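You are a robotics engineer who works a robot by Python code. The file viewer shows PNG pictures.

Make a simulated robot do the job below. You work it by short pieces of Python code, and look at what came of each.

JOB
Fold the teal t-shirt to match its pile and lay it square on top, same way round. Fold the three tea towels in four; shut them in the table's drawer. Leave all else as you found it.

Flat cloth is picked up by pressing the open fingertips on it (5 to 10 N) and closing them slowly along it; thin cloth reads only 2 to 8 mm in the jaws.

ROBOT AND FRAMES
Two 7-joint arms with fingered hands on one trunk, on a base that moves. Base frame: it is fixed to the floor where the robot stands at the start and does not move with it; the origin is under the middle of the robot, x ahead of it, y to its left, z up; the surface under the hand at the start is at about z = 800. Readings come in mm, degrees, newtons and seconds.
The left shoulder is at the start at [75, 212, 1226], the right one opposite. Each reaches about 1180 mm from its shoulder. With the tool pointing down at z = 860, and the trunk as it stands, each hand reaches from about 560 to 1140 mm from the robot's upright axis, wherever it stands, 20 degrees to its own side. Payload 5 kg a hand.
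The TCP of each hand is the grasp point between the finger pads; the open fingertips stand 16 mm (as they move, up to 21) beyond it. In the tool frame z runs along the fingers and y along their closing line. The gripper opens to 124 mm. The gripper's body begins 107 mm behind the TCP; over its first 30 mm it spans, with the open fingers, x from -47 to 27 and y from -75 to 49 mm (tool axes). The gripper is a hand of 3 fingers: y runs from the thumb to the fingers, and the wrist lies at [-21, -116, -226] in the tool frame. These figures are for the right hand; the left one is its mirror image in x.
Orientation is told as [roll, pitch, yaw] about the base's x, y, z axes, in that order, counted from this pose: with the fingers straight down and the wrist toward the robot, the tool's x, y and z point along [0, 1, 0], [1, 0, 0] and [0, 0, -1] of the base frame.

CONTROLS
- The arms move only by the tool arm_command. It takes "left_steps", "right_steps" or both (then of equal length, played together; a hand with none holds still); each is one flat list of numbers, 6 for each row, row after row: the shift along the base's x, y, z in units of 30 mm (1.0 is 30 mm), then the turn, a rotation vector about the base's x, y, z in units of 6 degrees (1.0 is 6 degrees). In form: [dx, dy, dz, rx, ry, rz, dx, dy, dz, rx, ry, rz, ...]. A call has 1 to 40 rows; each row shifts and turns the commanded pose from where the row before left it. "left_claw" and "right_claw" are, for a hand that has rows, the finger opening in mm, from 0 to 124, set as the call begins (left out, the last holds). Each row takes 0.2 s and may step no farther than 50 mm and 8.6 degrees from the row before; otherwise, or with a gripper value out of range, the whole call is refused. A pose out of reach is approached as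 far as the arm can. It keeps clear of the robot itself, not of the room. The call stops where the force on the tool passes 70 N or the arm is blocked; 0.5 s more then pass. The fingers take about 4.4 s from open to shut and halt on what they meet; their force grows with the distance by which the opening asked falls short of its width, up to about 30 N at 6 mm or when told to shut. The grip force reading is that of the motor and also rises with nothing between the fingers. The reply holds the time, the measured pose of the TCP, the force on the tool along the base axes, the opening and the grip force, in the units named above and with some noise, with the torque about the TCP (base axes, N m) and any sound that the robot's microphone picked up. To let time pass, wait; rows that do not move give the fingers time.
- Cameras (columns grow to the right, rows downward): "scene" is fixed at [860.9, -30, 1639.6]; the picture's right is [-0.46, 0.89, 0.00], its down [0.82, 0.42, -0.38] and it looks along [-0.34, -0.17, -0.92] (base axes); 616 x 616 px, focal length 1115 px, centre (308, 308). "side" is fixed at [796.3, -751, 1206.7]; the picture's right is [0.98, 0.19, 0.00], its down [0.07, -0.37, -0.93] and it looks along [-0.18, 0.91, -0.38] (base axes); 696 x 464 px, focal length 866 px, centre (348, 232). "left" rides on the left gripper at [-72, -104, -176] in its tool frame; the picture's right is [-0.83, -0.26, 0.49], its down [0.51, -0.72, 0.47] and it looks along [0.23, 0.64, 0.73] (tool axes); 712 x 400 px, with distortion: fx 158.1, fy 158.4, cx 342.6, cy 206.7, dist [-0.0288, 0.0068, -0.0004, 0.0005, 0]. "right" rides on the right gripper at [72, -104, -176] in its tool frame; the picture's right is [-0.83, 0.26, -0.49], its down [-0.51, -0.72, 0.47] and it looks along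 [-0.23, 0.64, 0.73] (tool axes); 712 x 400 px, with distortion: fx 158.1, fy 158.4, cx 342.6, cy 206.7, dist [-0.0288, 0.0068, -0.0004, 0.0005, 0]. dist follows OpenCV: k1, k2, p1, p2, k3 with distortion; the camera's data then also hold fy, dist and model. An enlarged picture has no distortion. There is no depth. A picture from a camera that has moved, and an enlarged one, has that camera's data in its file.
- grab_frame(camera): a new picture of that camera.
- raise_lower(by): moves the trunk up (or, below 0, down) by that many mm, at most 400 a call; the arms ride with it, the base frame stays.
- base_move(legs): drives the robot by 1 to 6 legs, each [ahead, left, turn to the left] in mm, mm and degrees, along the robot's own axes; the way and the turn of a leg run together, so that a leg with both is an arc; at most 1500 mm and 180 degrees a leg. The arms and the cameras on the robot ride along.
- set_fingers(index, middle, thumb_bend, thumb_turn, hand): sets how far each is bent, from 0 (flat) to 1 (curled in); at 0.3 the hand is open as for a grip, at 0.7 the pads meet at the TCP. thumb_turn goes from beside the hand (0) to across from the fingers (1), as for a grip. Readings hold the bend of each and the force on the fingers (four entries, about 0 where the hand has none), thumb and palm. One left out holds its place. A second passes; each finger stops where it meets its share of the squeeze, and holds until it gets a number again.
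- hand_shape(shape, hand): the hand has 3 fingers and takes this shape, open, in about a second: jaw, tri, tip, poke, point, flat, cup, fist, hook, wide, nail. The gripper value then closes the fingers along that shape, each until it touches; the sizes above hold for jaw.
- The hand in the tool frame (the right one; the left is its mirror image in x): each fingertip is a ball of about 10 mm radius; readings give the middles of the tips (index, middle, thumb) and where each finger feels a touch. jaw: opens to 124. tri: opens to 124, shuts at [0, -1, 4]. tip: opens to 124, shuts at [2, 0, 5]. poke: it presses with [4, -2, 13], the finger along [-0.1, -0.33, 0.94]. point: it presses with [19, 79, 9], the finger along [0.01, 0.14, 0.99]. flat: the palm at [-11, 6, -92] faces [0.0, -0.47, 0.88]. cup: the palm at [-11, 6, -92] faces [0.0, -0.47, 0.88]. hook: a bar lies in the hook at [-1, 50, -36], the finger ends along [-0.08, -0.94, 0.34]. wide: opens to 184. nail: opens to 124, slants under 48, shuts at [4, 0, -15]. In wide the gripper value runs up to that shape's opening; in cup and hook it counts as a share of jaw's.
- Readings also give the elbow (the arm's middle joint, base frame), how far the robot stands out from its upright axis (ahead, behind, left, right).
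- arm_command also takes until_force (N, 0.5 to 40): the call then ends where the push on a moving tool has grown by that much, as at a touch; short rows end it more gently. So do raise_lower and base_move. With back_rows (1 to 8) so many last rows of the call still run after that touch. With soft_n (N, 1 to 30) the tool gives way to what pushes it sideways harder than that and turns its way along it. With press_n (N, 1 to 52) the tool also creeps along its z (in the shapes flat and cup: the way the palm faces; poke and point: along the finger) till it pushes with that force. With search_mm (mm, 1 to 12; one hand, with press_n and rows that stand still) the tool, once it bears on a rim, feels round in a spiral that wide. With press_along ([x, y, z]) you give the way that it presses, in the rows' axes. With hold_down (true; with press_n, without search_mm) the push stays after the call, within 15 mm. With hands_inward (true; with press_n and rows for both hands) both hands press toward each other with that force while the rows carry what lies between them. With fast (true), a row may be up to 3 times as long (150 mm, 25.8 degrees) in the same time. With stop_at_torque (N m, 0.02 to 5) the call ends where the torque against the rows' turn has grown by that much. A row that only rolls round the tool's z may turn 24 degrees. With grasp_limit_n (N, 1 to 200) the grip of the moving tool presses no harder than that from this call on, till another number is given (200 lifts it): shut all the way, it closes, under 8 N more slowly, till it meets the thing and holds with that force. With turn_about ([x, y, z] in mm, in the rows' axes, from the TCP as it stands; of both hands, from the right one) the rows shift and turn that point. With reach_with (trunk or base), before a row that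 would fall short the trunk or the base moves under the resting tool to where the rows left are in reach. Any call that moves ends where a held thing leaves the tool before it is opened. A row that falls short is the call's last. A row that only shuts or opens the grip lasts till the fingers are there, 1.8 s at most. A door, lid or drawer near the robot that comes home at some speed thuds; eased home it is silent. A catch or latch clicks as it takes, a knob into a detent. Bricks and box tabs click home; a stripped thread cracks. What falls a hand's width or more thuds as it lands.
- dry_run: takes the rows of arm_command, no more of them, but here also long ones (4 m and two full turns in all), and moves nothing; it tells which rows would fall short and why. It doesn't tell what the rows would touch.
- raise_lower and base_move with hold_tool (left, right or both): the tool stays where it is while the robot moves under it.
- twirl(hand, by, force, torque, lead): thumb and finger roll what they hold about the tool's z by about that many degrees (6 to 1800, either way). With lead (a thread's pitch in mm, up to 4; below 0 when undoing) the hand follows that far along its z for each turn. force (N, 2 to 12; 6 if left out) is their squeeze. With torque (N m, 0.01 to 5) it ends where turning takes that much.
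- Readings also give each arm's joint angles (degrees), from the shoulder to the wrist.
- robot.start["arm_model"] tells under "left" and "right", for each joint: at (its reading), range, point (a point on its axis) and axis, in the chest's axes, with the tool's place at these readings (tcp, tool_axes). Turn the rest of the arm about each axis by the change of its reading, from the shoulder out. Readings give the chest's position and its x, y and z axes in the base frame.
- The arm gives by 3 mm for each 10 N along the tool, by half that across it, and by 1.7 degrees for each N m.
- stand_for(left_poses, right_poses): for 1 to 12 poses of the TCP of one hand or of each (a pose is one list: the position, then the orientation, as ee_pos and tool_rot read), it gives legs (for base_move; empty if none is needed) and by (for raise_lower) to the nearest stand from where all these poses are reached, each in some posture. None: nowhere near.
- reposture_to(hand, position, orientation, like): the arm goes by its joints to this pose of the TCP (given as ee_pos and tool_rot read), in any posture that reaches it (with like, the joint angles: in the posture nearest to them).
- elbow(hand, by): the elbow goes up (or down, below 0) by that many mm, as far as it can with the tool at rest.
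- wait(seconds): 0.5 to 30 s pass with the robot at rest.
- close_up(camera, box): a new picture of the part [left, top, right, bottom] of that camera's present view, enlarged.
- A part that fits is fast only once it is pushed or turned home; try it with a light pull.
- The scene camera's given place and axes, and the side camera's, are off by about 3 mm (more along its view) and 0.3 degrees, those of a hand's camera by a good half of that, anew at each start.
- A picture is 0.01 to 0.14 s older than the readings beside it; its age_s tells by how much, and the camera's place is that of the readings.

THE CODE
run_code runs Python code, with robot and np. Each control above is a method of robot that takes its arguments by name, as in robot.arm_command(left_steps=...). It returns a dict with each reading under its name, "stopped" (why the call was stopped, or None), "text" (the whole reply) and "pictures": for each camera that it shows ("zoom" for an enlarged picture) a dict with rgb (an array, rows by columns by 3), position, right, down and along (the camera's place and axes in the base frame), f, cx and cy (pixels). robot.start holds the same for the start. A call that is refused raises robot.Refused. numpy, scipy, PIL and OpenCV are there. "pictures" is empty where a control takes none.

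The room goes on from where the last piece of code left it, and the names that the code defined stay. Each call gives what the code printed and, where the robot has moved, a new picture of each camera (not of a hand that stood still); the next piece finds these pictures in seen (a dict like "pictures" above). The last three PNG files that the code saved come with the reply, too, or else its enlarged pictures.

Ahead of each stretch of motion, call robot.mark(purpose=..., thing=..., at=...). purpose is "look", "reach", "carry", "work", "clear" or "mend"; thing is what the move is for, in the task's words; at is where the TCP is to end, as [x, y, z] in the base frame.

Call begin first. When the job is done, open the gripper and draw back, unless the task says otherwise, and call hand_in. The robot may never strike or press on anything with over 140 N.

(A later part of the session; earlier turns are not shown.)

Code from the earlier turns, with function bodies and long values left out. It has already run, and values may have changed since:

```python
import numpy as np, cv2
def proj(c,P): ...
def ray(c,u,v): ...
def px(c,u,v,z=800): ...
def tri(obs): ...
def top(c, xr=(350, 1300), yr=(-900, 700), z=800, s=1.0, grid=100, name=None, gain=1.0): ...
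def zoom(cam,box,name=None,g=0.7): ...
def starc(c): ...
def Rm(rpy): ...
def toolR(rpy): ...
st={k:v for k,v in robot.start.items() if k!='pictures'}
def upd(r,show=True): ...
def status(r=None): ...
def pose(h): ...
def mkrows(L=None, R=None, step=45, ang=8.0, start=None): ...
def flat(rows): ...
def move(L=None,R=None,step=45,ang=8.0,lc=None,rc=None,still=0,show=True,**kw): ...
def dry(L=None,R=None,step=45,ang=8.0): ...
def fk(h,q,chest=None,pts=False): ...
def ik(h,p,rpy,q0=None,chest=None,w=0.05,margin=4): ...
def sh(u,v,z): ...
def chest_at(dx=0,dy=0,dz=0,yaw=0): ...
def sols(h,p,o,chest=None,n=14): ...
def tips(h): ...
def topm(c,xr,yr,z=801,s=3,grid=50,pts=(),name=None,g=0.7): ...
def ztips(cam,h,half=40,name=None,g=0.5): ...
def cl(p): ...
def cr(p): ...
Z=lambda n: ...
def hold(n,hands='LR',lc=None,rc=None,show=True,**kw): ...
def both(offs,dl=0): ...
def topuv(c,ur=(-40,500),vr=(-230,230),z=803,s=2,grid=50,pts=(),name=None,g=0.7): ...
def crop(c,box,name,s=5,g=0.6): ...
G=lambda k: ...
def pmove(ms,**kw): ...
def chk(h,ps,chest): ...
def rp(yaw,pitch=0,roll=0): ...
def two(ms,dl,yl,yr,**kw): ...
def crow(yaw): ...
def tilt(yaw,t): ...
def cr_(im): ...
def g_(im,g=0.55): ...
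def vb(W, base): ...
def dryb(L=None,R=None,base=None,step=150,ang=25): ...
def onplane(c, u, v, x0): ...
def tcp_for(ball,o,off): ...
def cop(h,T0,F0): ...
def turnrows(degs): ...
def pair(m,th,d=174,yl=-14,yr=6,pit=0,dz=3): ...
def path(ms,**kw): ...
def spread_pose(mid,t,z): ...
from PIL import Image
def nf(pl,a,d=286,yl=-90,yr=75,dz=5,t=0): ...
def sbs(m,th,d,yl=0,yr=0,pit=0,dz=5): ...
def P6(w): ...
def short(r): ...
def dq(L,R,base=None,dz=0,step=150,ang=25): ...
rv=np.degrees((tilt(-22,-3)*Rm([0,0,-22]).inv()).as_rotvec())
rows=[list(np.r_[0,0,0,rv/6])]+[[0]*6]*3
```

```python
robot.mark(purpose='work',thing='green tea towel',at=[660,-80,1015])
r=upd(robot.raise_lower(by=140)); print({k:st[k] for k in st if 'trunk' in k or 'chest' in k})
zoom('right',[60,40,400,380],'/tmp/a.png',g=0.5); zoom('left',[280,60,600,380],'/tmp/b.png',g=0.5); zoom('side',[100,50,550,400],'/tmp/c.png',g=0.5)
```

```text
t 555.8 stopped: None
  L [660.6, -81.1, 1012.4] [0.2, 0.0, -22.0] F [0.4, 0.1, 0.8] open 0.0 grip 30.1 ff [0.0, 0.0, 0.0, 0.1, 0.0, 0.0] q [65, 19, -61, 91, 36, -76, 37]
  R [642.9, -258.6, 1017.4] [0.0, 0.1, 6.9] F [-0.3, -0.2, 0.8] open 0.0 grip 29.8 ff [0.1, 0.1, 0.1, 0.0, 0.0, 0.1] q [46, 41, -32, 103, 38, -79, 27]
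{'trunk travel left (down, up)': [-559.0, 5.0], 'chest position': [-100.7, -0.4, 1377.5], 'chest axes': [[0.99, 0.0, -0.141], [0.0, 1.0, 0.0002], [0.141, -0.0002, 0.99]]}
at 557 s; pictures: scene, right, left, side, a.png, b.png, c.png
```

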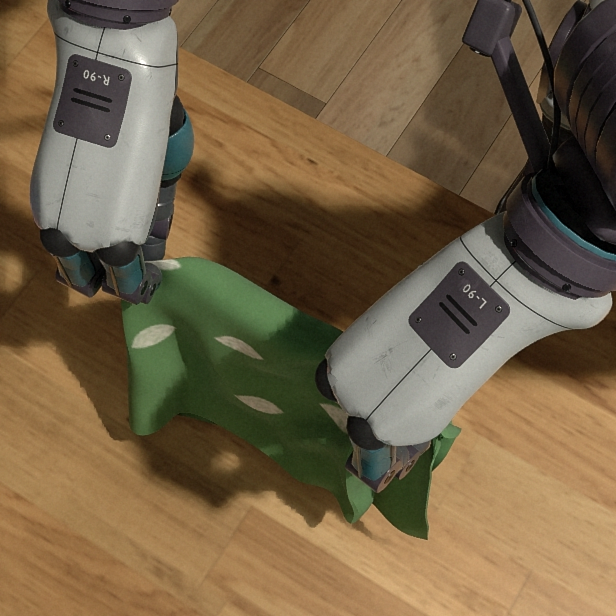

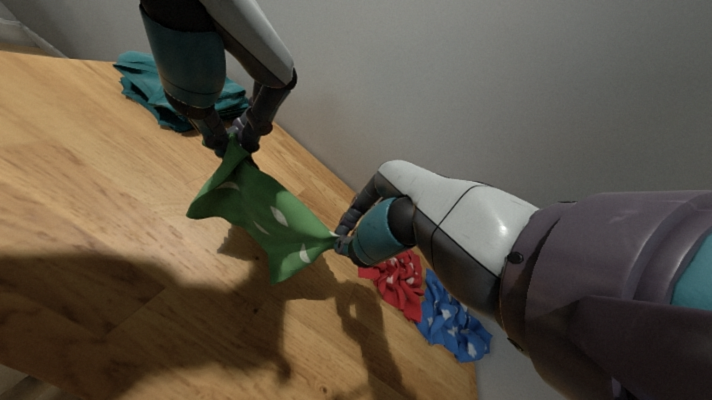

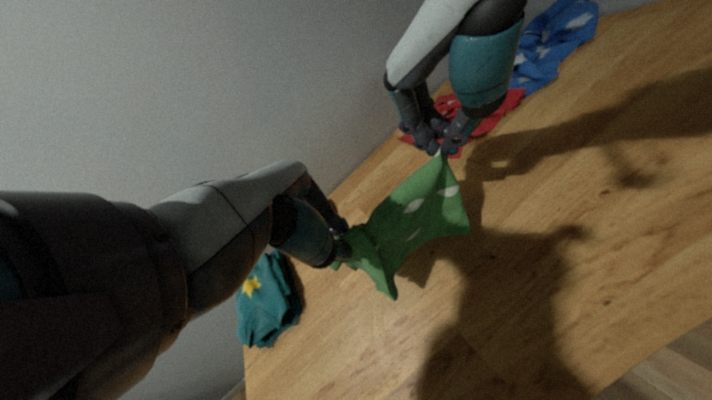

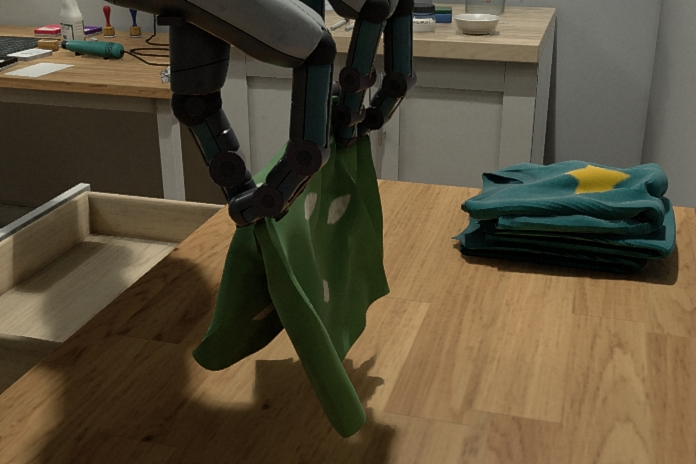

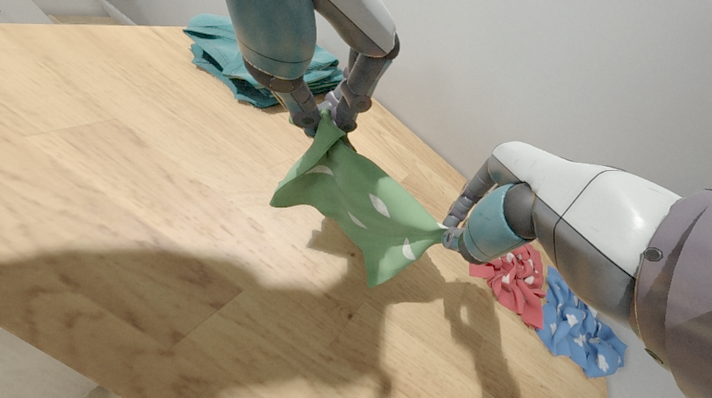

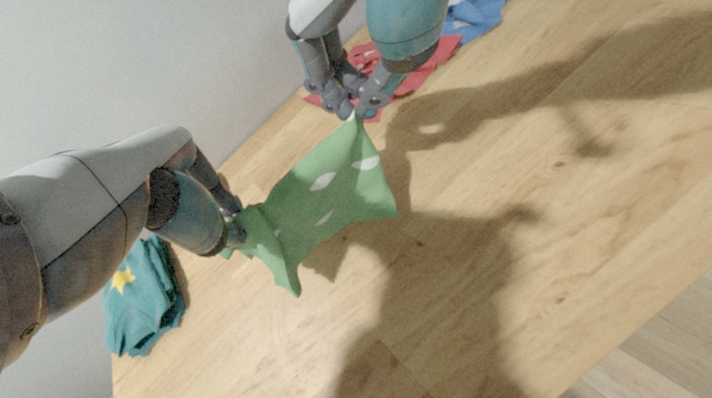

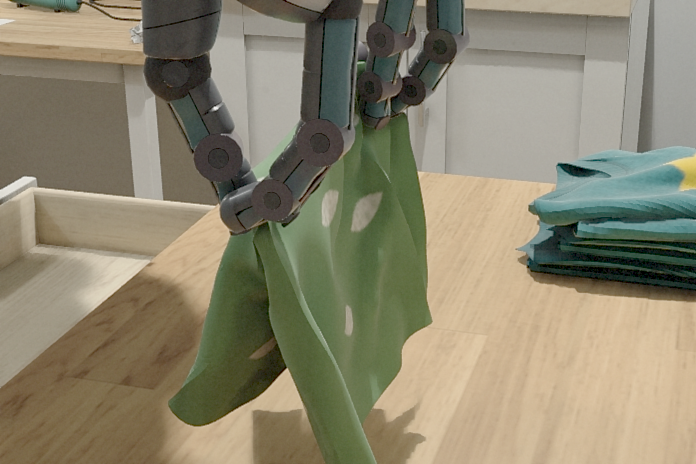

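```python
def towpath(yc,d,yl=-16,yr=13,x0=625,zend=728,xend=228):
    # yc: y of the pair's middle at the table edge
    K=[(x0,990),(560,945),(490,898),(420,868),(345,828),(280,772),(xend,zend)]
    return [sbs((x,yc+(420-x)*0.092,z),-5.3,d,yl,yr) for x,z in K]
P_=[sbs((645,20,1012),-5.3,186,-16,13)]+towpath(213,188)
print([(np.round(p[0][0]).tolist(),np.round(p[1][0]).tolist()) for p in P_])
print(dq([p[0] for p in P_],[p[1] for p in P_]))
```

```text
[([654.0, 113.0, 1012.0], [636.0, -73.0, 1017.0]), ([634.0, 288.0, 990.0], [616.0, 101.0, 995.0]), ([569.0, 294.0, 945.0], [551.0, 107.0, 950.0]), ([499.0, 300.0, 898.0], [481.0, 113.0, 903.0]), ([429.0, 307.0, 868.0], [411.0, 119.0, 873.0]), ([354.0, 313.0, 828.0], [336.0, 126.0, 833.0]), ([289.0, 319.0, 772.0], [271.0, 132.0, 777.0]), ([237.0, 324.0, 728.0], [219.0, 137.0, 733.0])]
['every row is in reach']
at 558 s; pictures: scene, side
```

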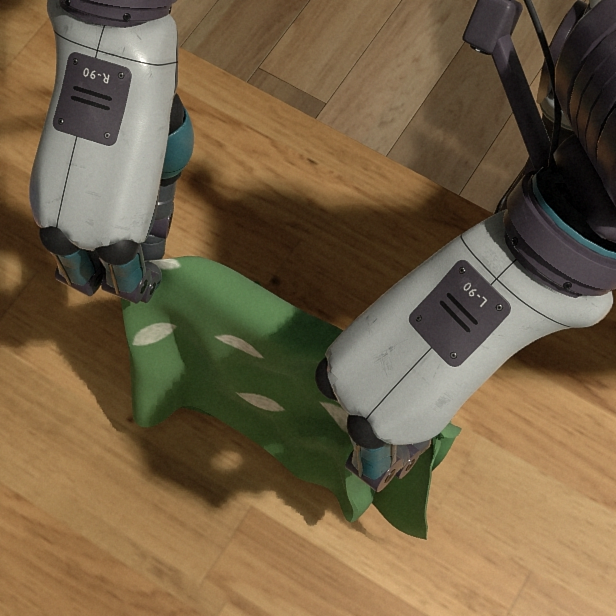

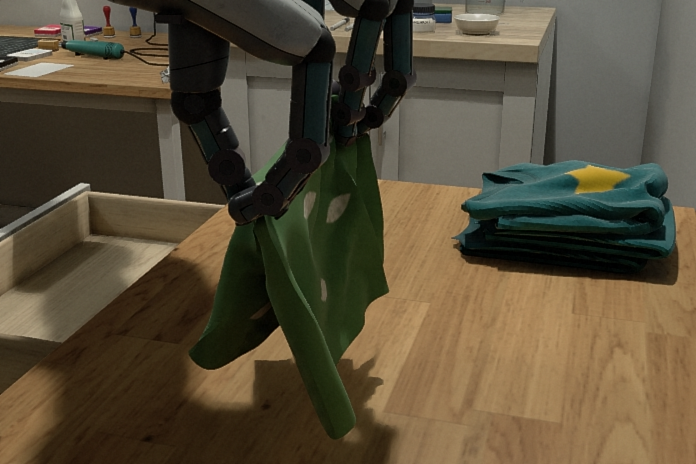

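```python
robot.mark(purpose='carry',thing='green tea towel',at=[237,324,728])
move([p[0] for p in P_[:5]],[p[1] for p in P_[:5]],step=[38,38,28,28,26])
zoom('right',[60,40,400,380],'/tmp/a.png',g=0.5); zoom('left',[280,60,600,380],'/tmp/b.png',g=0.5); zoom('side',[80,130,380,330],'/tmp/c.png',g=0.5)
```

```text
t 563.7 stopped: None
  L [427.6, 307.2, 870.3] [-0.2, 0.1, -21.4] F [-0.2, -0.2, 0.3] open 0.0 grip 30.4 ff [0.0, 0.0, 0.1, 0.0, 0.0, 0.1] q [29, 70, -50, 120, 40, -45, 35]
  R [409.8, 120.5, 876.3] [-0.4, -0.2, 7.7] F [-0.1, -0.2, 0.2] open 0.0 grip 30.4 ff [0.0, 0.1, 0.0, 0.0, 0.1, 0.0] q [35, 15, -62, 115, 0, -93, 56]
  >> ["left joints allow a turn about the tool's z of: [210.0, -90.0]", "right joints allow a turn about the tool's z of: [70.0, -250.0]"]
at 564 s; pictures: scene, right, left, side, a.png, b.png, c.png
```

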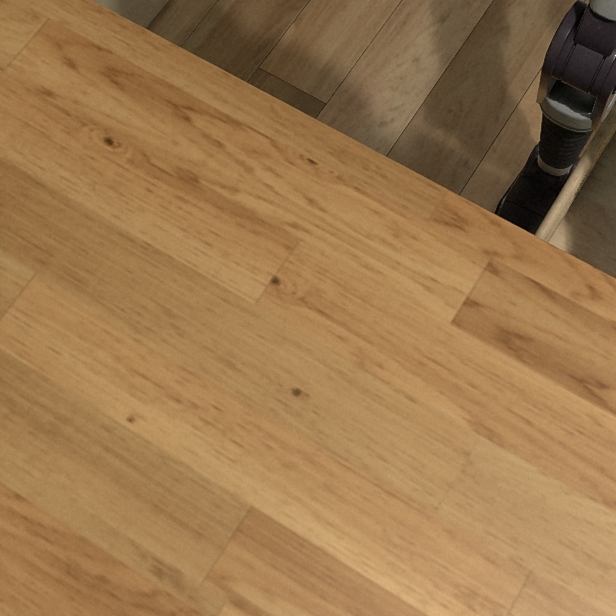

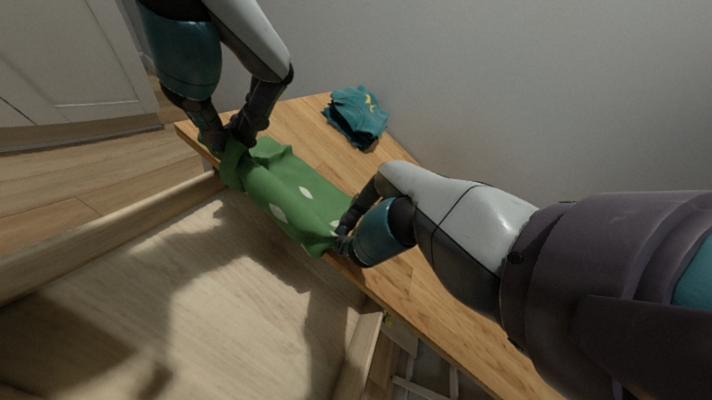

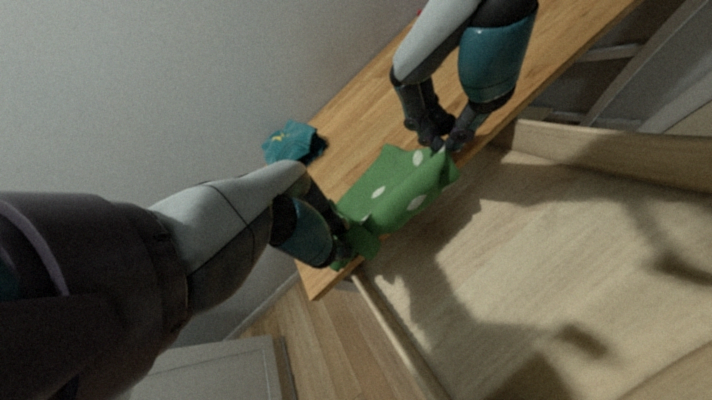

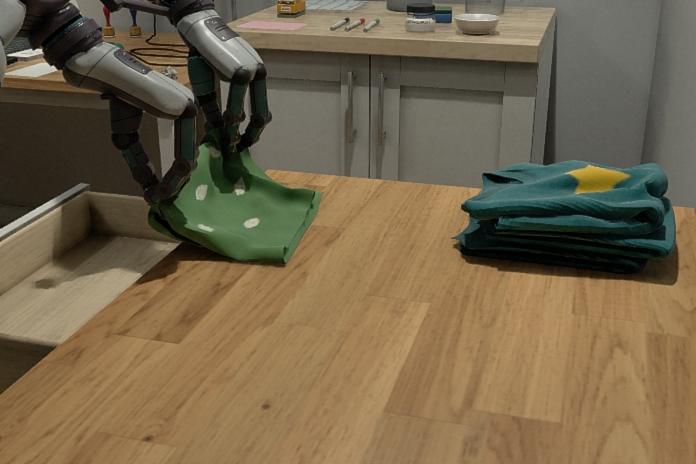

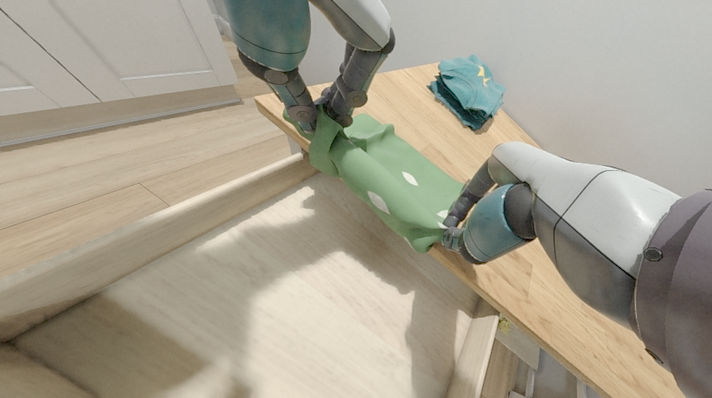

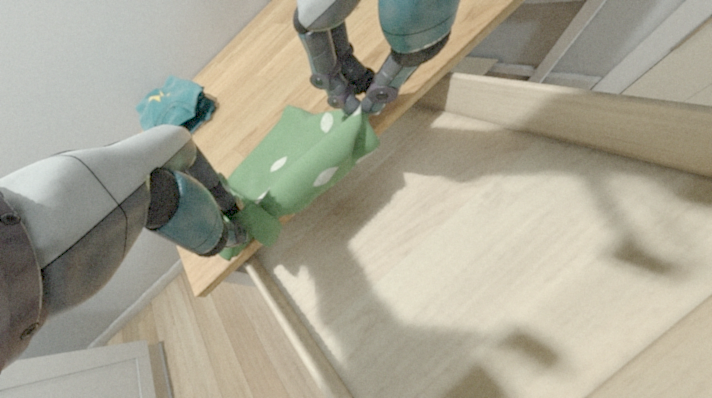

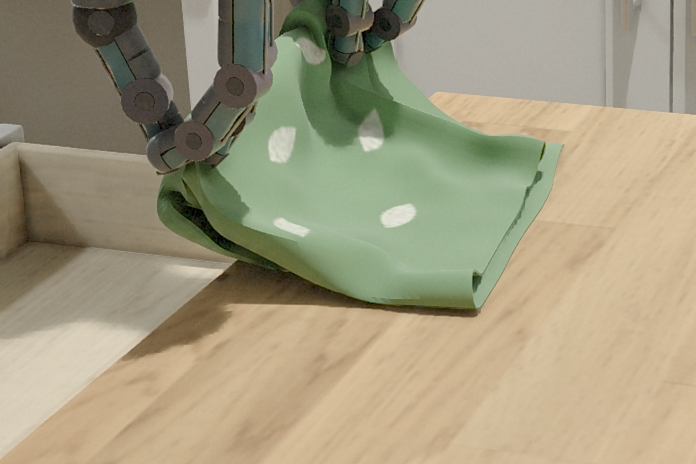

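```python
K=[(352,818),(300,762),(232,726)]
Q=[sbs((x,211+(420-x)*0.092,z),-5.3,188,-16,13) for x,z in K]
print(dq([p[0] for p in Q],[p[1] for p in Q]))
move([p[0] for p in Q],[p[1] for p in Q],step=[26,24,20])
zoom('right',[60,40,400,380],'/tmp/a.png',g=0.5); zoom('left',[280,60,600,380],'/tmp/b.png',g=0.5); zoom('side',[0,160,240,340],'/tmp/c.png',g=0.5)
```

```text
['every row is in reach']
t 567.2 stopped: None
  L [241.0, 322.5, 726.2] [-0.2, 0.1, -21.3] F [-0.1, -1.0, 0.6] open 0.0 grip 29.9 ff [0.0, 0.0, 0.0, 0.0, 0.0, 0.1] q [-1, 74, -48, 122, -1, -31, 63]
  R [224.7, 134.0, 730.3] [0.1, 0.0, 7.7] F [-0.2, 0.5, 1.9] open 0.0 grip 29.8 ff [0.0, 0.1, 0.0, 0.1, 0.1, 0.0] q [19, 19, -75, 115, -20, -86, 69]
  >> ["left joints allow a turn about the tool's z of: [20.0, -110.0]", "right joints allow a turn about the tool's z of: [50.0, -300.0]"]
at 567 s; pictures: scene, right, left, side, a.png, b.png, c.png
```

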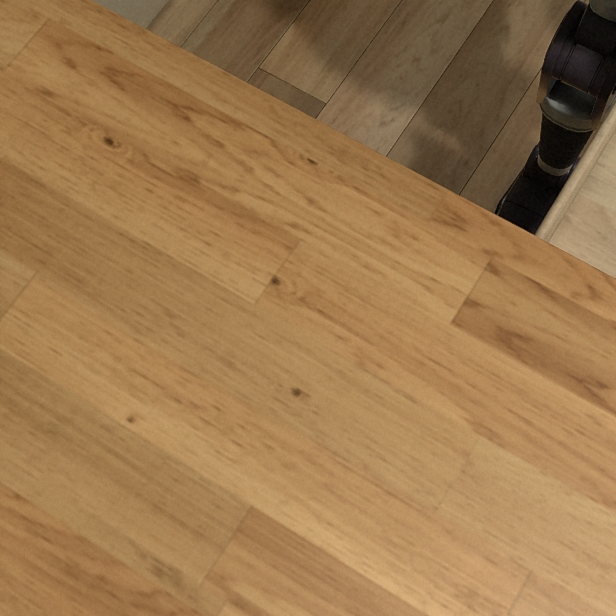

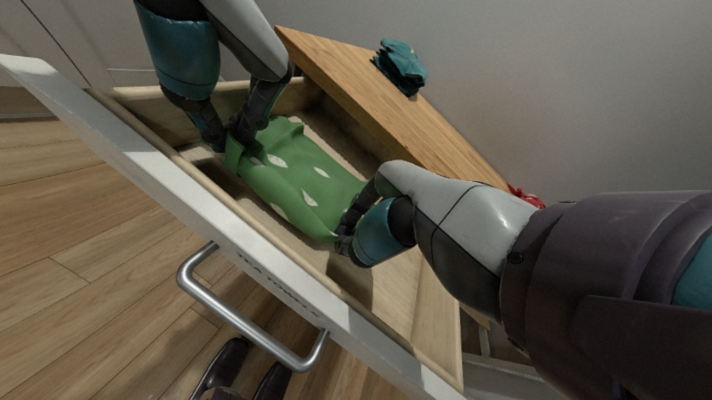

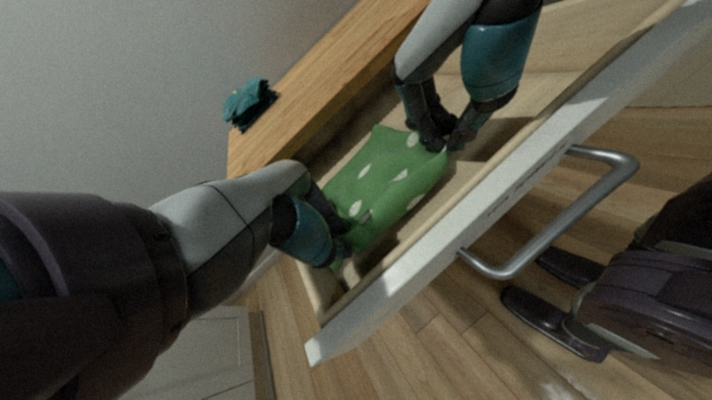

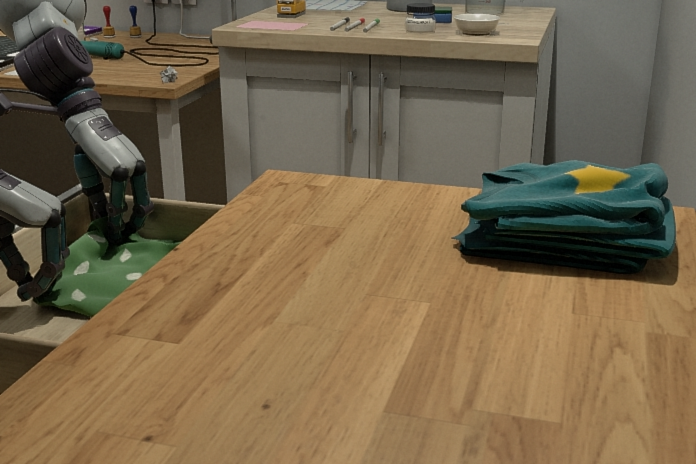

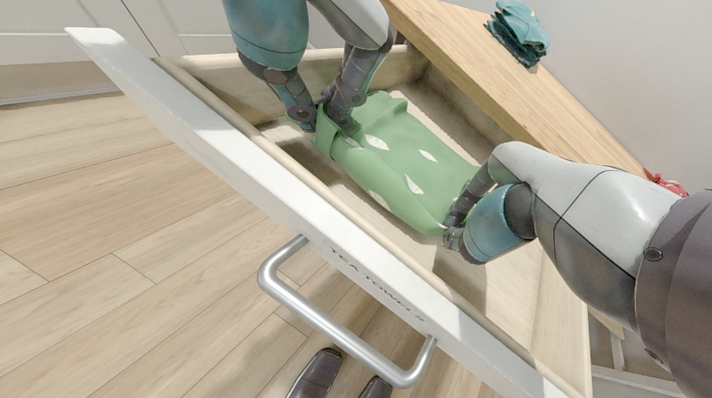

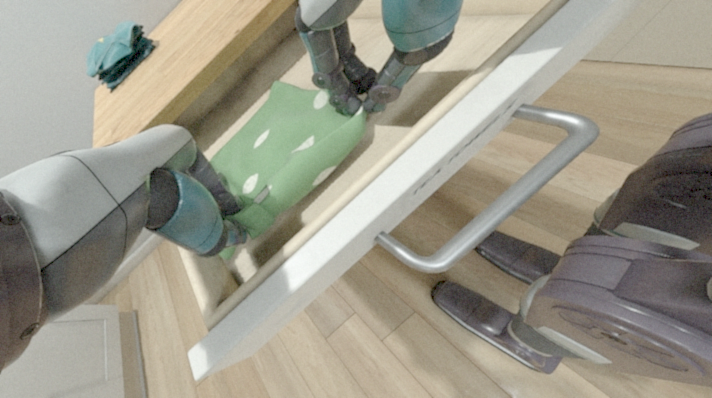

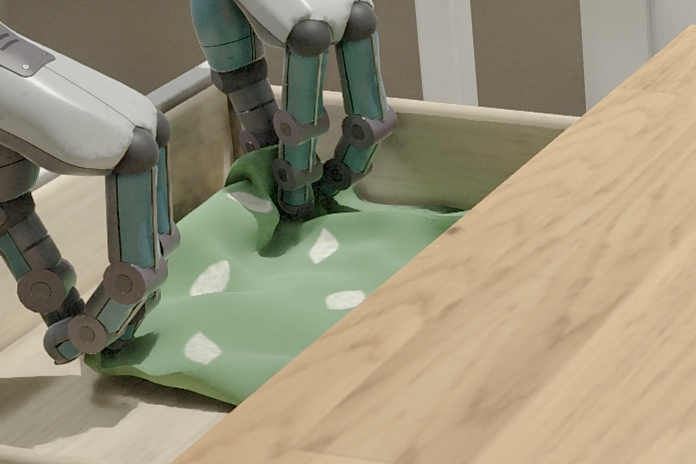

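```python
robot.mark(purpose='clear',thing='green tea towel',at=[245,315,850])
pl,_=pose('left'); pr,_=pose('right')
move([(pl+[-4,0,8],None),(pl+[-2,0,45],None),(pl+[12,-4,125],None)],[(pr+[-8,0,8],None),(pr+[-6,0,45],None),(pr+[12,-4,125],None)],step=[2.4,14,30],lc=34,rc=34)
zr=zoom('right',[130,130,400,400],'/tmp/a.png',g=0.5); zl=zoom('left',[290,130,560,400],'/tmp/b.png',g=0.5); zoom('side',[0,180,220,340],'/tmp/c.png',g=0.5)
```

```text
t 569.9 stopped: None
  L [253.6, 318.5, 851.4] [0.2, -0.2, -21.2] F [-0.1, -0.2, 0.3] open 34.0 grip 0.1 ff [0.0, 0.1, 0.1, 0.1, 0.0, 0.1] q [2, 86, -44, 136, 8, -36, 64]
  R [236.1, 129.4, 855.2] [0.3, 0.0, 7.8] F [-0.1, -0.4, 0.5] open 33.8 grip 0.0 ff [0.1, 0.0, 0.0, 0.0, 0.0, 0.0] q [23, 17, -72, 128, -15, -100, 62]
  >> ["left joints allow a turn about the tool's z of: [20.0, -90.0]", "right joints allow a turn about the tool's z of: [30.0, -300.0]"]
at 570 s; pictures: scene, right, left, side, a.png, b.png, c.png
```

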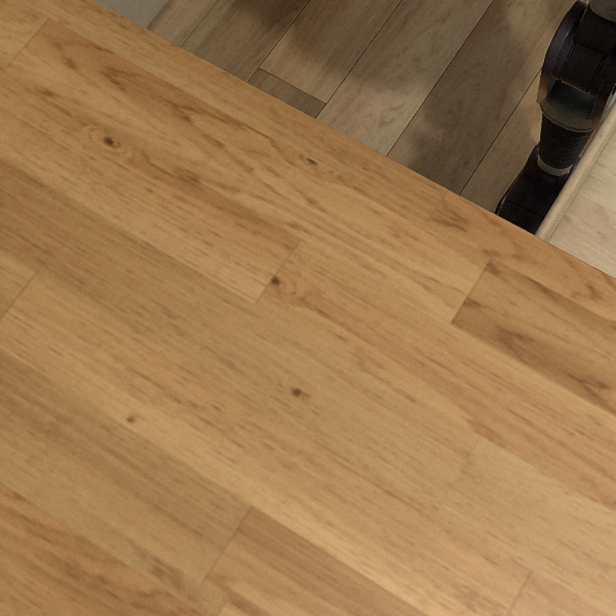

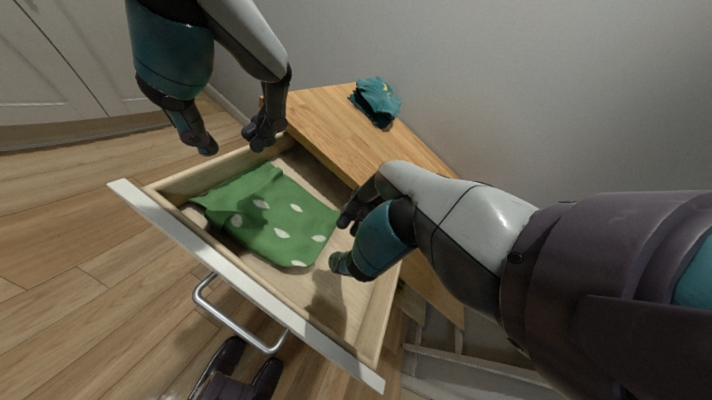

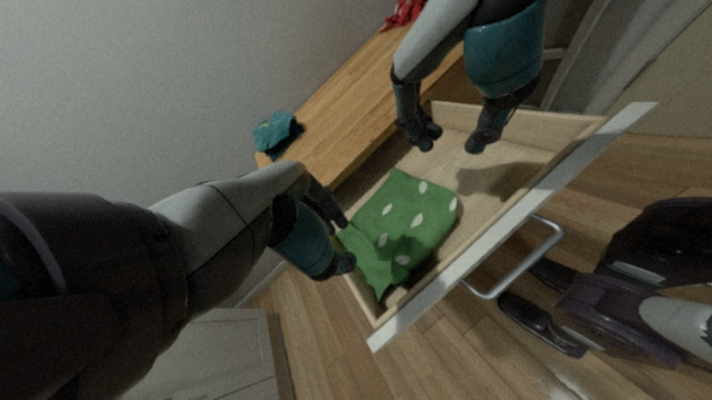

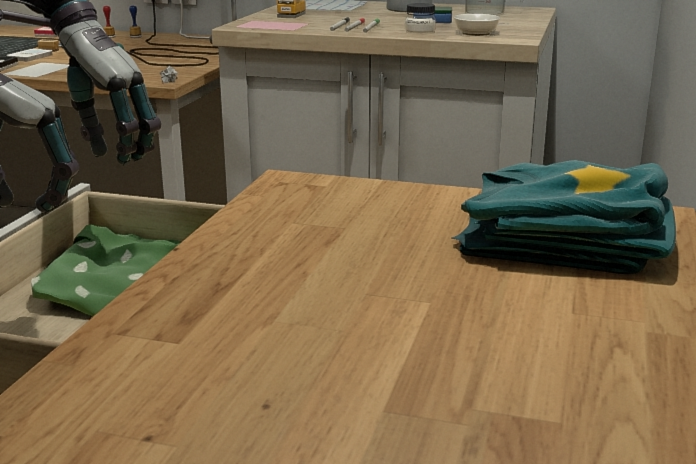

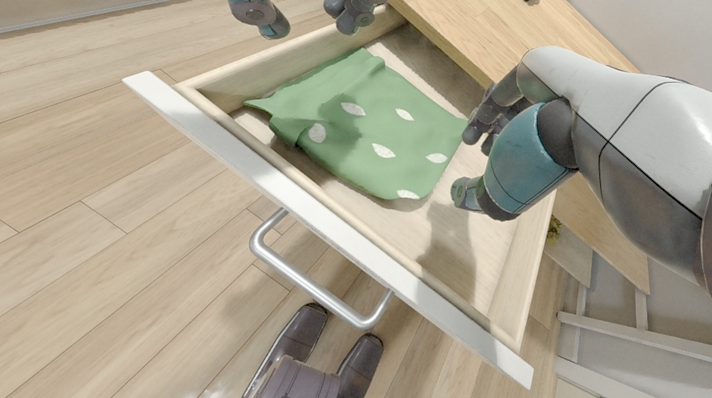

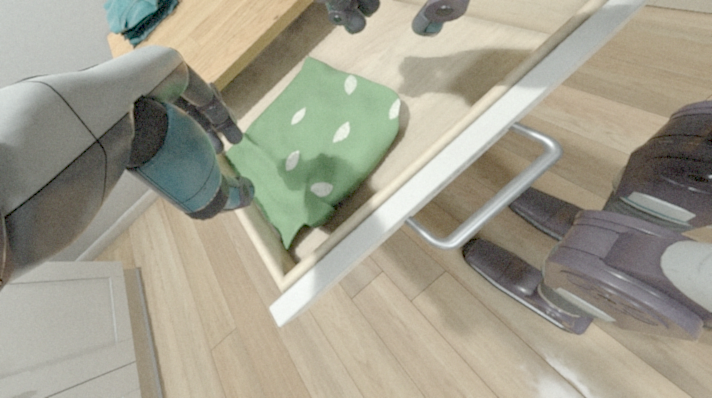

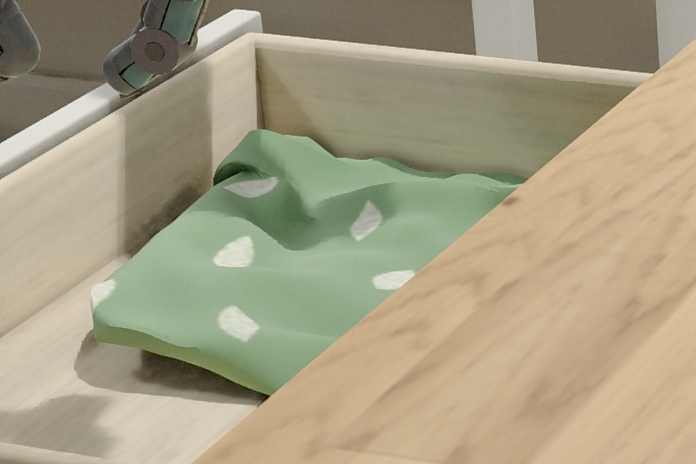

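```python
zr=zoom('right',[180,155,350,275],'/tmp/a.png',g=0.6); zl=zoom('left',[325,160,475,310],'/tmp/b.png',g=0.6); zs=zoom('side',[20,215,190,330],'/tmp/c.png',g=0.6)
```

```text
at 570 s; pictures: a.png, b.png, c.png
```

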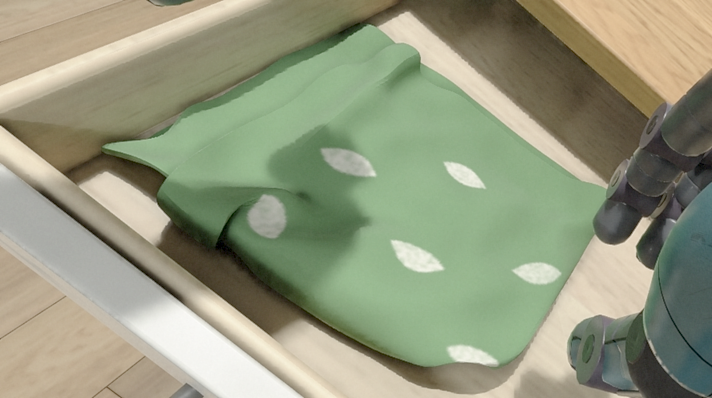

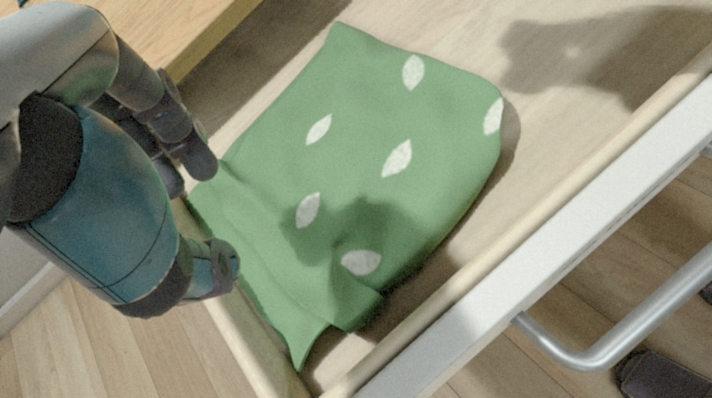

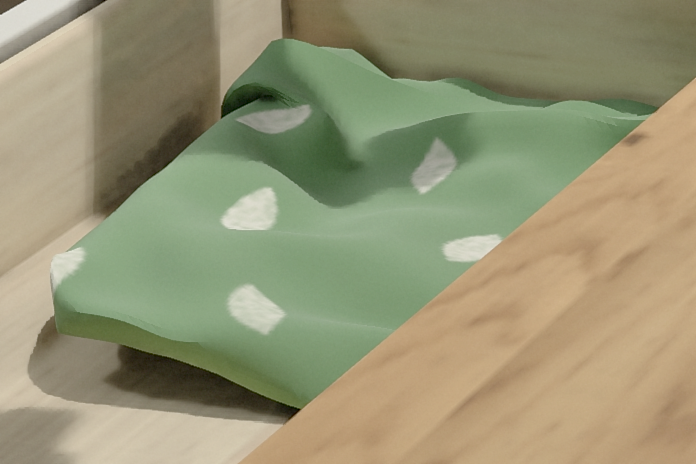

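```python
M={'leafA(left near)':((268,216),(361,262),(273,120)),'leafB':((348,161),(307,210),(433,166)),'leafC':((464,175),(319,129),(472,248)),'leafD':((416,256),(397,158),(250,209)),'leafE':((537,273),(413,72),(256,308)),'leafF':((472,356),(494,116),(68,264))}
for k,(a_,b_,c_) in M.items(): print(k,tri([(zr,*a_),(zl,*b_),(zs,*c_)]))
print('left near tip',tri([(zr,103,149),(zl,297,371)]))
print('left far',px(zr,370,25,700),'right far',px(zl,337,21,705),px(zr,606,188,705))
topm(zl,(130,450),(60,400),z=715,s=2.4,grid=20,name='/tmp/a.png'); topm(zr,(130,450),(60,400),z=715,s=2.4,grid=20,name='/tmp/b.png')
```

```text
leafA(left near) (array([218.6, 280.8, 726.6]), [3.1, 2.3, 1.2])
leafB (array([277.5, 278.3, 714.8]), [2.6, 2.4, 0.4])
leafC (array([318.8, 218.3, 715. ]), [2.5, 2.2, 0.7])
leafD (array([246.9, 207. , 727.7]), [2.0, 1.8, 0.4])
leafE (array([283.4, 140.2, 727.1]), [2.3, 2.2, 0.8])
leafF (array([216. , 148. , 732.2]), [2.0, 1.9, 0.6])
left near tip (array([206.4, 365.7, 712.5]), [2.3, 2.3])
left far [391.9 349.1 700. ] right far [391.7 115.1 705. ] [398.9 122.5 705. ]
at 570 s; pictures: a.png, b.png
```

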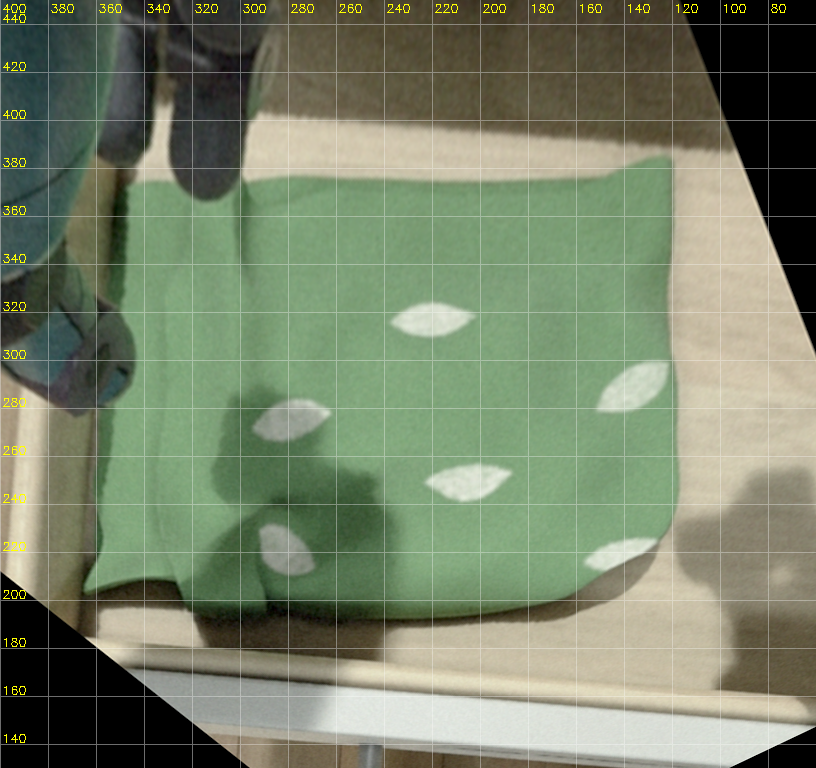

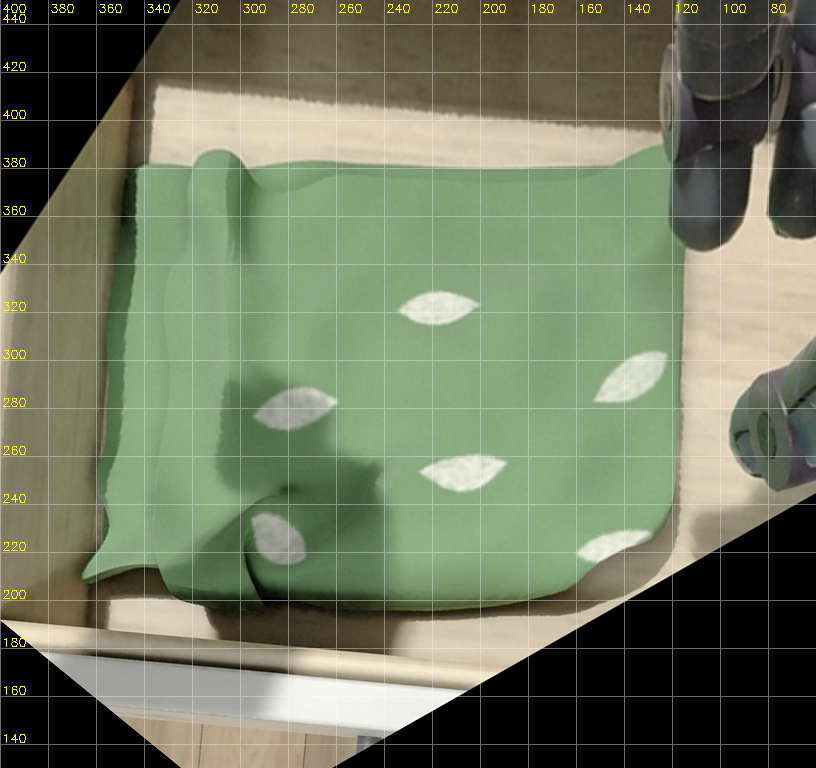

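```python
c=dict(G('right')); c0=dict(c); c0['position']=np.array(c['position'])+np.array([224.7,134,730.3])-pose('right')[0]
print('back-left floor',px(c0,303,111,694),'top',px(c0,304,78,760), 'back floor line',px(c0,366,177,694))
import glob,os
fs=sorted(glob.glob('/tmp/**/*right*.png',recursive=True),key=os.path.getmtime)[-5:]; print(fs)
print(os.getcwd(), sorted(os.listdir('.'))[-10:])
```

```text
back-left floor [474.5 350.3 694. ] top [463.3 365.3 760. ] back floor line [425.4 137.  694. ]
['/tmp/now_right.png']
/workdir/runs/start0 ['.shown', 'a.png', 'b.png', 'c.png', 'l.png', 'now.json', 'pics', 'printed.txt', 's.png', 'sd.png']
at 570 s; pictures: none, as the robot has not moved
```

```python
fs=sorted(os.listdir('pics'),key=lambda f:os.path.getmtime('pics/'+f))[-45:]; print(fs)
```

```text
['797_zoom.png', '219_side.json', '501_right.json', '043_scene.png', '000_side.png', '691_scene.json', '372_zoom.json', '824_zoom.json', '126_right.png', '125_zoom.json', '164_side.json', '713_left.json', '428_right.json', '557_side.png', '831_left.png', '576_left.json', '161_left.json', '530_right.png', '833_zoom.png', '432_zoom.png', '631_left.png', '836_side.json', '831_side.png', '494_scene.json', '294_zoom.png', '201_right.json', '505_right.json', '723_zoom.png', '019_scene.png', '141_side.json', '542_side.png', '267_left.json', '149_zoom.png', '683_scene.json', '683_scene.png', '092_scene.json', '729_right.json', '346_zoom.json', '640_zoom.png', '031_zoom.png', '453_scene.json', '604_right.png', '085_scene.json', '636_scene.png', '017_right.png']
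at 570 s; pictures: none, as the robot has not moved
```

```python
import json
fs=sorted([f for f in os.listdir('pics') if f.endswith('.json')])[-40:]
for f in fs:
    j=json.load(open('pics/'+f)); print(f,np.round(j.get('position',[0])).tolist(),round(j.get('f',0)))
```

```text
813_left.json [536.0, -108.0, 1052.0] 158
813_right.json [530.0, -199.0, 1056.0] 158
813_scene.json [861.0, -30.0, 1640.0] 1115
813_side.json [796.0, -751.0, 1207.0] 866
815_zoom.json [531.0, -199.0, 1195.0] 180
816_zoom.json [536.0, -108.0, 1190.0] 192
817_zoom.json [796.0, -751.0, 1207.0] 1148
818_left.json [536.0, -108.0, 1190.0] 158
818_right.json [530.0, -199.0, 1195.0] 158
818_scene.json [861.0, -30.0, 1640.0] 1115
818_side.json [796.0, -751.0, 1207.0] 866
820_left.json [536.0, -108.0, 1191.0] 158
820_right.json [530.0, -199.0, 1196.0] 158
820_scene.json [861.0, -30.0, 1640.0] 1115
820_side.json [796.0, -751.0, 1207.0] 866
822_zoom.json [296.0, 179.0, 1051.0] 180
823_zoom.json [305.0, 279.0, 1047.0] 192
824_zoom.json [796.0, -751.0, 1207.0] 2009
825_left.json [305.0, 279.0, 1047.0] 158
825_right.json [296.0, 179.0, 1051.0] 158
825_scene.json [861.0, -30.0, 1640.0] 1115
825_side.json [796.0, -751.0, 1207.0] 866
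828_zoom.json [112.0, 191.0, 906.0] 180
829_zoom.json [119.0, 294.0, 903.0] 192
830_zoom.json [796.0, -751.0, 1207.0] 2232
831_left.json [119.0, 294.0, 903.0] 158
831_right.json [112.0, 191.0, 906.0] 158
831_scene.json [861.0, -30.0, 1640.0] 1115
831_side.json [796.0, -751.0, 1207.0] 866
833_zoom.json [123.0, 186.0, 1032.0] 226
834_zoom.json [130.0, 290.0, 1027.0] 226
835_zoom.json [796.0, -751.0, 1207.0] 2511
836_left.json [130.0, 290.0, 1027.0] 158
836_right.json [123.0, 186.0, 1032.0] 158
836_scene.json [861.0, -30.0, 1640.0] 1115
836_side.json [796.0, -751.0, 1207.0] 866
837_zoom.json [123.0, 186.0, 1032.0] 511
838_zoom.json [130.0, 290.0, 1027.0] 411
839_zoom.json [796.0, -751.0, 1207.0] 3494
840_right.json [123.0, 186.0, 1032.0] 158
at 570 s; pictures: none, as the robot has not moved
```

```python
def ld(n):
    j=json.load(open(f'pics/{n}.json')); j['rgb']=np.array(Image.open(f'pics/{n}.png').convert('RGB')); return j
z=ld('828_zoom'); im=np.clip(255*(z['rgb']/255.)**0.4,0,255).astype(np.uint8)
Image.fromarray(im[20:220,340:560]).resize((880,800),Image.BICUBIC).save('/tmp/a.png')
topm(z,(130,620),(-80,420),z=694,s=1.8,grid=20,name='/tmp/b.png',g=0.4)
```

```text
at 570 s; pictures: a.png, b.png
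```

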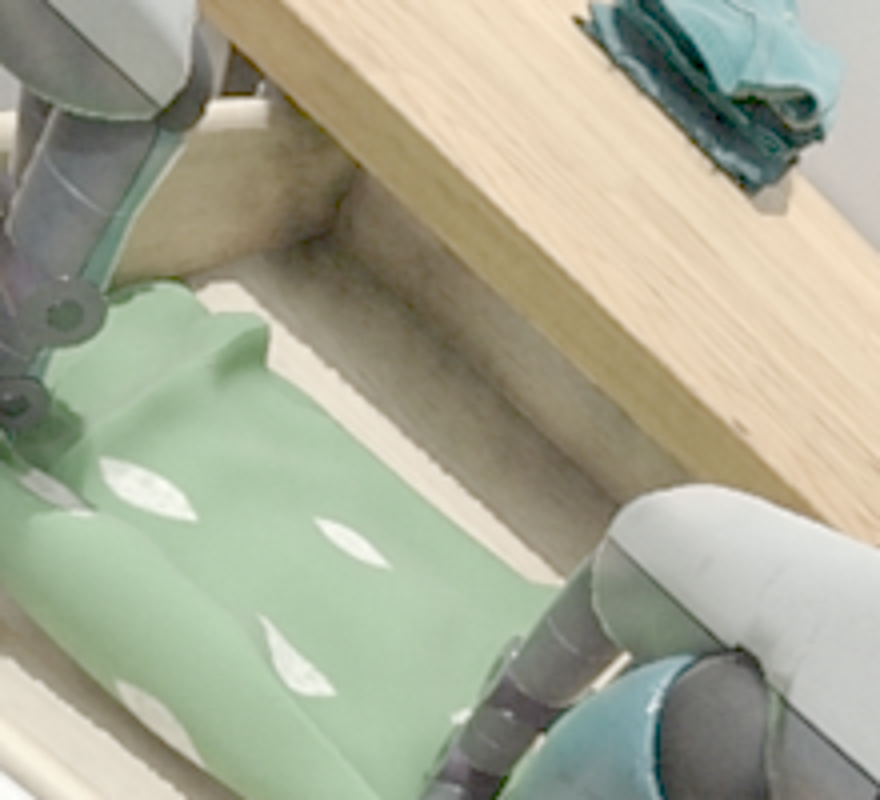

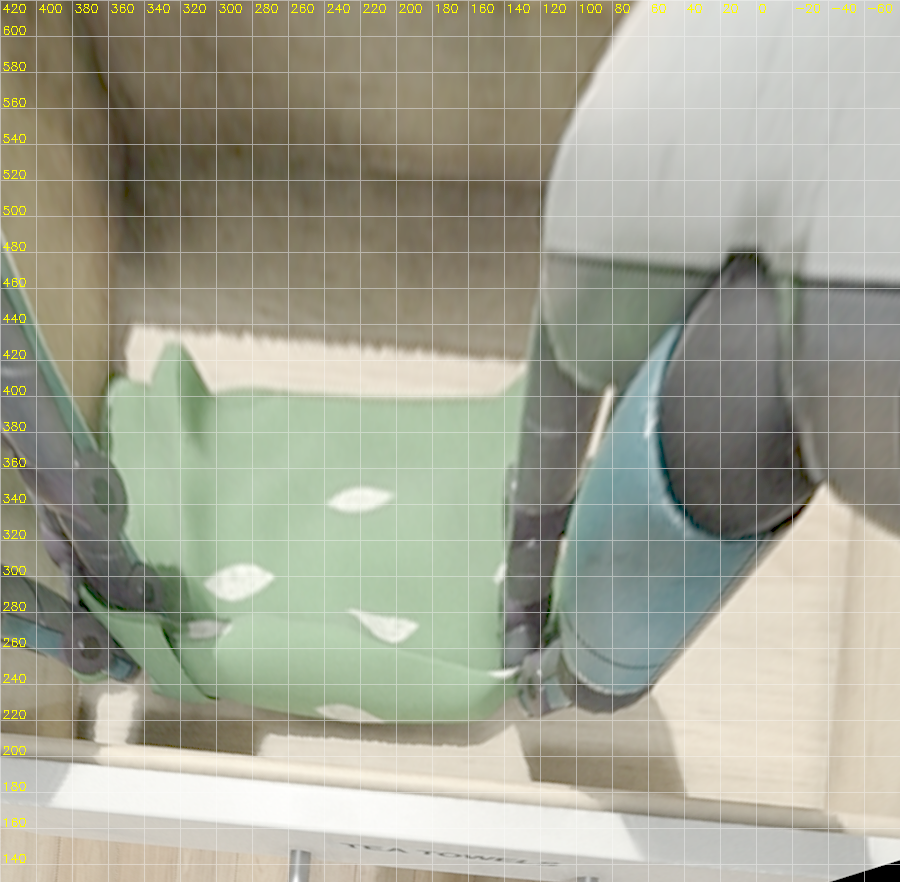

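```python
out=[]
for f in sorted(os.listdir('pics')):
    if f.endswith('.json') and ('right' in f or 'zoom' in f):
        j=json.load(open('pics/'+f))
        if 'along' not in j: continue
        j['rgb']=None
        uv=proj(j,np.array([[800,-520,810],[700,-620,800],[780,-780,810]]))
        d=np.linalg.norm(np.array(j['position'])-[800,-520,810])
        if np.isfinite(uv[0]).all() and 0<uv[0,0]<712 and 0<uv[0,1]<400 and d<520: out.append((round(j['f']/d,2),f,np.round(j['position']).tolist(),np.round(uv).tolist()))
for o in sorted(out,reverse=True)[:25]: print(o)
```

```text
(np.float64(2.1), '543_zoom.json', [576.0, -274.0, 1071.0], [[699.0, 47.0], [868.0, 335.0], [1071.0, 251.0]])
(np.float64(1.7), '548_zoom.json', [582.0, -291.0, 997.0], [[594.0, 47.0], [742.0, 274.0], [878.0, 206.0]])
(np.float64(1.69), '560_zoom.json', [572.0, -287.0, 1058.0], [[648.0, 72.0], [787.0, 290.0], [941.0, 221.0]])
(np.float64(1.68), '566_zoom.json', [565.0, -305.0, 999.0], [[672.0, 154.0], [802.0, 444.0], [992.0, 423.0]])
(np.float64(1.61), '481_zoom.json', [523.0, -629.0, 996.0], [[637.0, 179.0], [513.0, 388.0], [830.0, 1029.0]])
(np.float64(0.8), '540_zoom.json', [576.0, -274.0, 1071.0], [[499.0, 50.0], [563.0, 160.0], [641.0, 128.0]])
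(np.float64(0.76), '555_zoom.json', [577.0, -224.0, 1057.0], [[318.0, 21.0], [484.0, -47.0], [470.0, -152.0]])
(np.float64(0.75), '556_zoom.json', [572.0, -287.0, 1058.0], [[537.0, 181.0], [598.0, 277.0], [666.0, 247.0]])
(np.float64(0.66), '533_zoom.json', [511.0, -458.0, 1081.0], [[601.0, 357.0], [525.0, 483.0], [616.0, 744.0]])
(np.float64(0.65), '472_zoom.json', [522.0, -624.0, 1120.0], [[348.0, 71.0], [311.0, 158.0], [415.0, 274.0]])
(np.float64(0.58), '487_zoom.json', [579.0, -568.0, 1106.0], [[482.0, 225.0], [413.0, 318.0], [490.0, 558.0]])
(np.float64(0.54), '588_zoom.json', [732.0, -192.0, 1012.0], [[579.0, 308.0], [648.0, 455.0], [700.0, 387.0]])
(np.float64(0.49), '425_zoom.json', [454.0, -427.0, 1160.0], [[330.0, 93.0], [350.0, 164.0], [421.0, 175.0]])
(np.float64(0.45), '483_right.json', [523.0, -629.0, 996.0], [[418.0, 240.0], [383.0, 298.0], [471.0, 474.0]])
(np.float64(0.44), '783_zoom.json', [531.0, -194.0, 1037.0], [[484.0, 198.0], [524.0, 284.0], [577.0, 277.0]])
(np.float64(0.43), '569_right.json', [565.0, -305.0, 999.0], [[420.0, 229.0], [451.0, 301.0], [497.0, 295.0]])
(np.float64(0.43), '551_right.json', [582.0, -291.0, 997.0], [[400.0, 202.0], [437.0, 259.0], [470.0, 242.0]])
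(np.float64(0.43), '530_right.json', [521.0, -421.0, 1021.0], [[439.0, 345.0], [389.0, 460.0], [555.0, 1015.0]])
(np.float64(0.42), '800_zoom.json', [529.0, -199.0, 1056.0], [[618.0, 204.0], [653.0, 284.0], [704.0, 278.0]])
(np.float64(0.42), '524_right.json', [536.0, -361.0, 1021.0], [[439.0, 398.0], [382.0, 585.0], [863.0, 2798.0]])
(np.float64(0.42), '489_right.json', [579.0, -568.0, 1106.0], [[364.0, 281.0], [314.0, 346.0], [370.0, 521.0]])
(np.float64(0.41), '619_right.json', [728.0, -210.0, 1020.0], [[445.0, 355.0], [498.0, 493.0], [550.0, 442.0]])
(np.float64(0.41), '597_right.json', [760.0, -191.0, 999.0], [[464.0, 355.0], [526.0, 485.0], [561.0, 417.0]])
(np.float64(0.4), '604_right.json', [752.0, -194.0, 1022.0], [[451.0, 351.0], [506.0, 471.0], [546.0, 412.0]])
(np.float64(0.4), '589_right.json', [732.0, -192.0, 1012.0], [[453.0, 336.0], [505.0, 445.0], [542.0, 394.0]])
at 570 s; pictures: none, as the robot has not moved
```

```python
ims=[]
for n in ['543_zoom','481_zoom','487_zoom','472_zoom']:
    z=ld(n); ims.append(cv2.resize(np.clip(255*(z['rgb']/255.)**0.7,0,255).astype(np.uint8),(712,400)))
Image.fromarray(np.vstack([np.hstack(ims[:2]),np.hstack(ims[2:])])).save('/tmp/a.png')
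cand=[]
for f in sorted(os.listdir('pics')):
    if f.endswith('right.json'):
        j=json.load(open('pics/'+f))
        if np.linalg.norm(np.array(j['position'])-[665,-420,1190])<60: cand.append((f,np.round(j['position'])))
print(cand)
topm(ld(cand[-1][0][:-5]),(620,980),(-940,-340),z=808,s=1.8,grid=50,name='/tmp/b.png')
topm(ld('487_zoom'),(620,980),(-940,-340),z=808,s=1.8,grid=50,name='/tmp/c.png')
```

```text
[('722_right.json', array([ 654., -434., 1180.]))]
at 570 s; pictures: a.png, b.png, c.png
```

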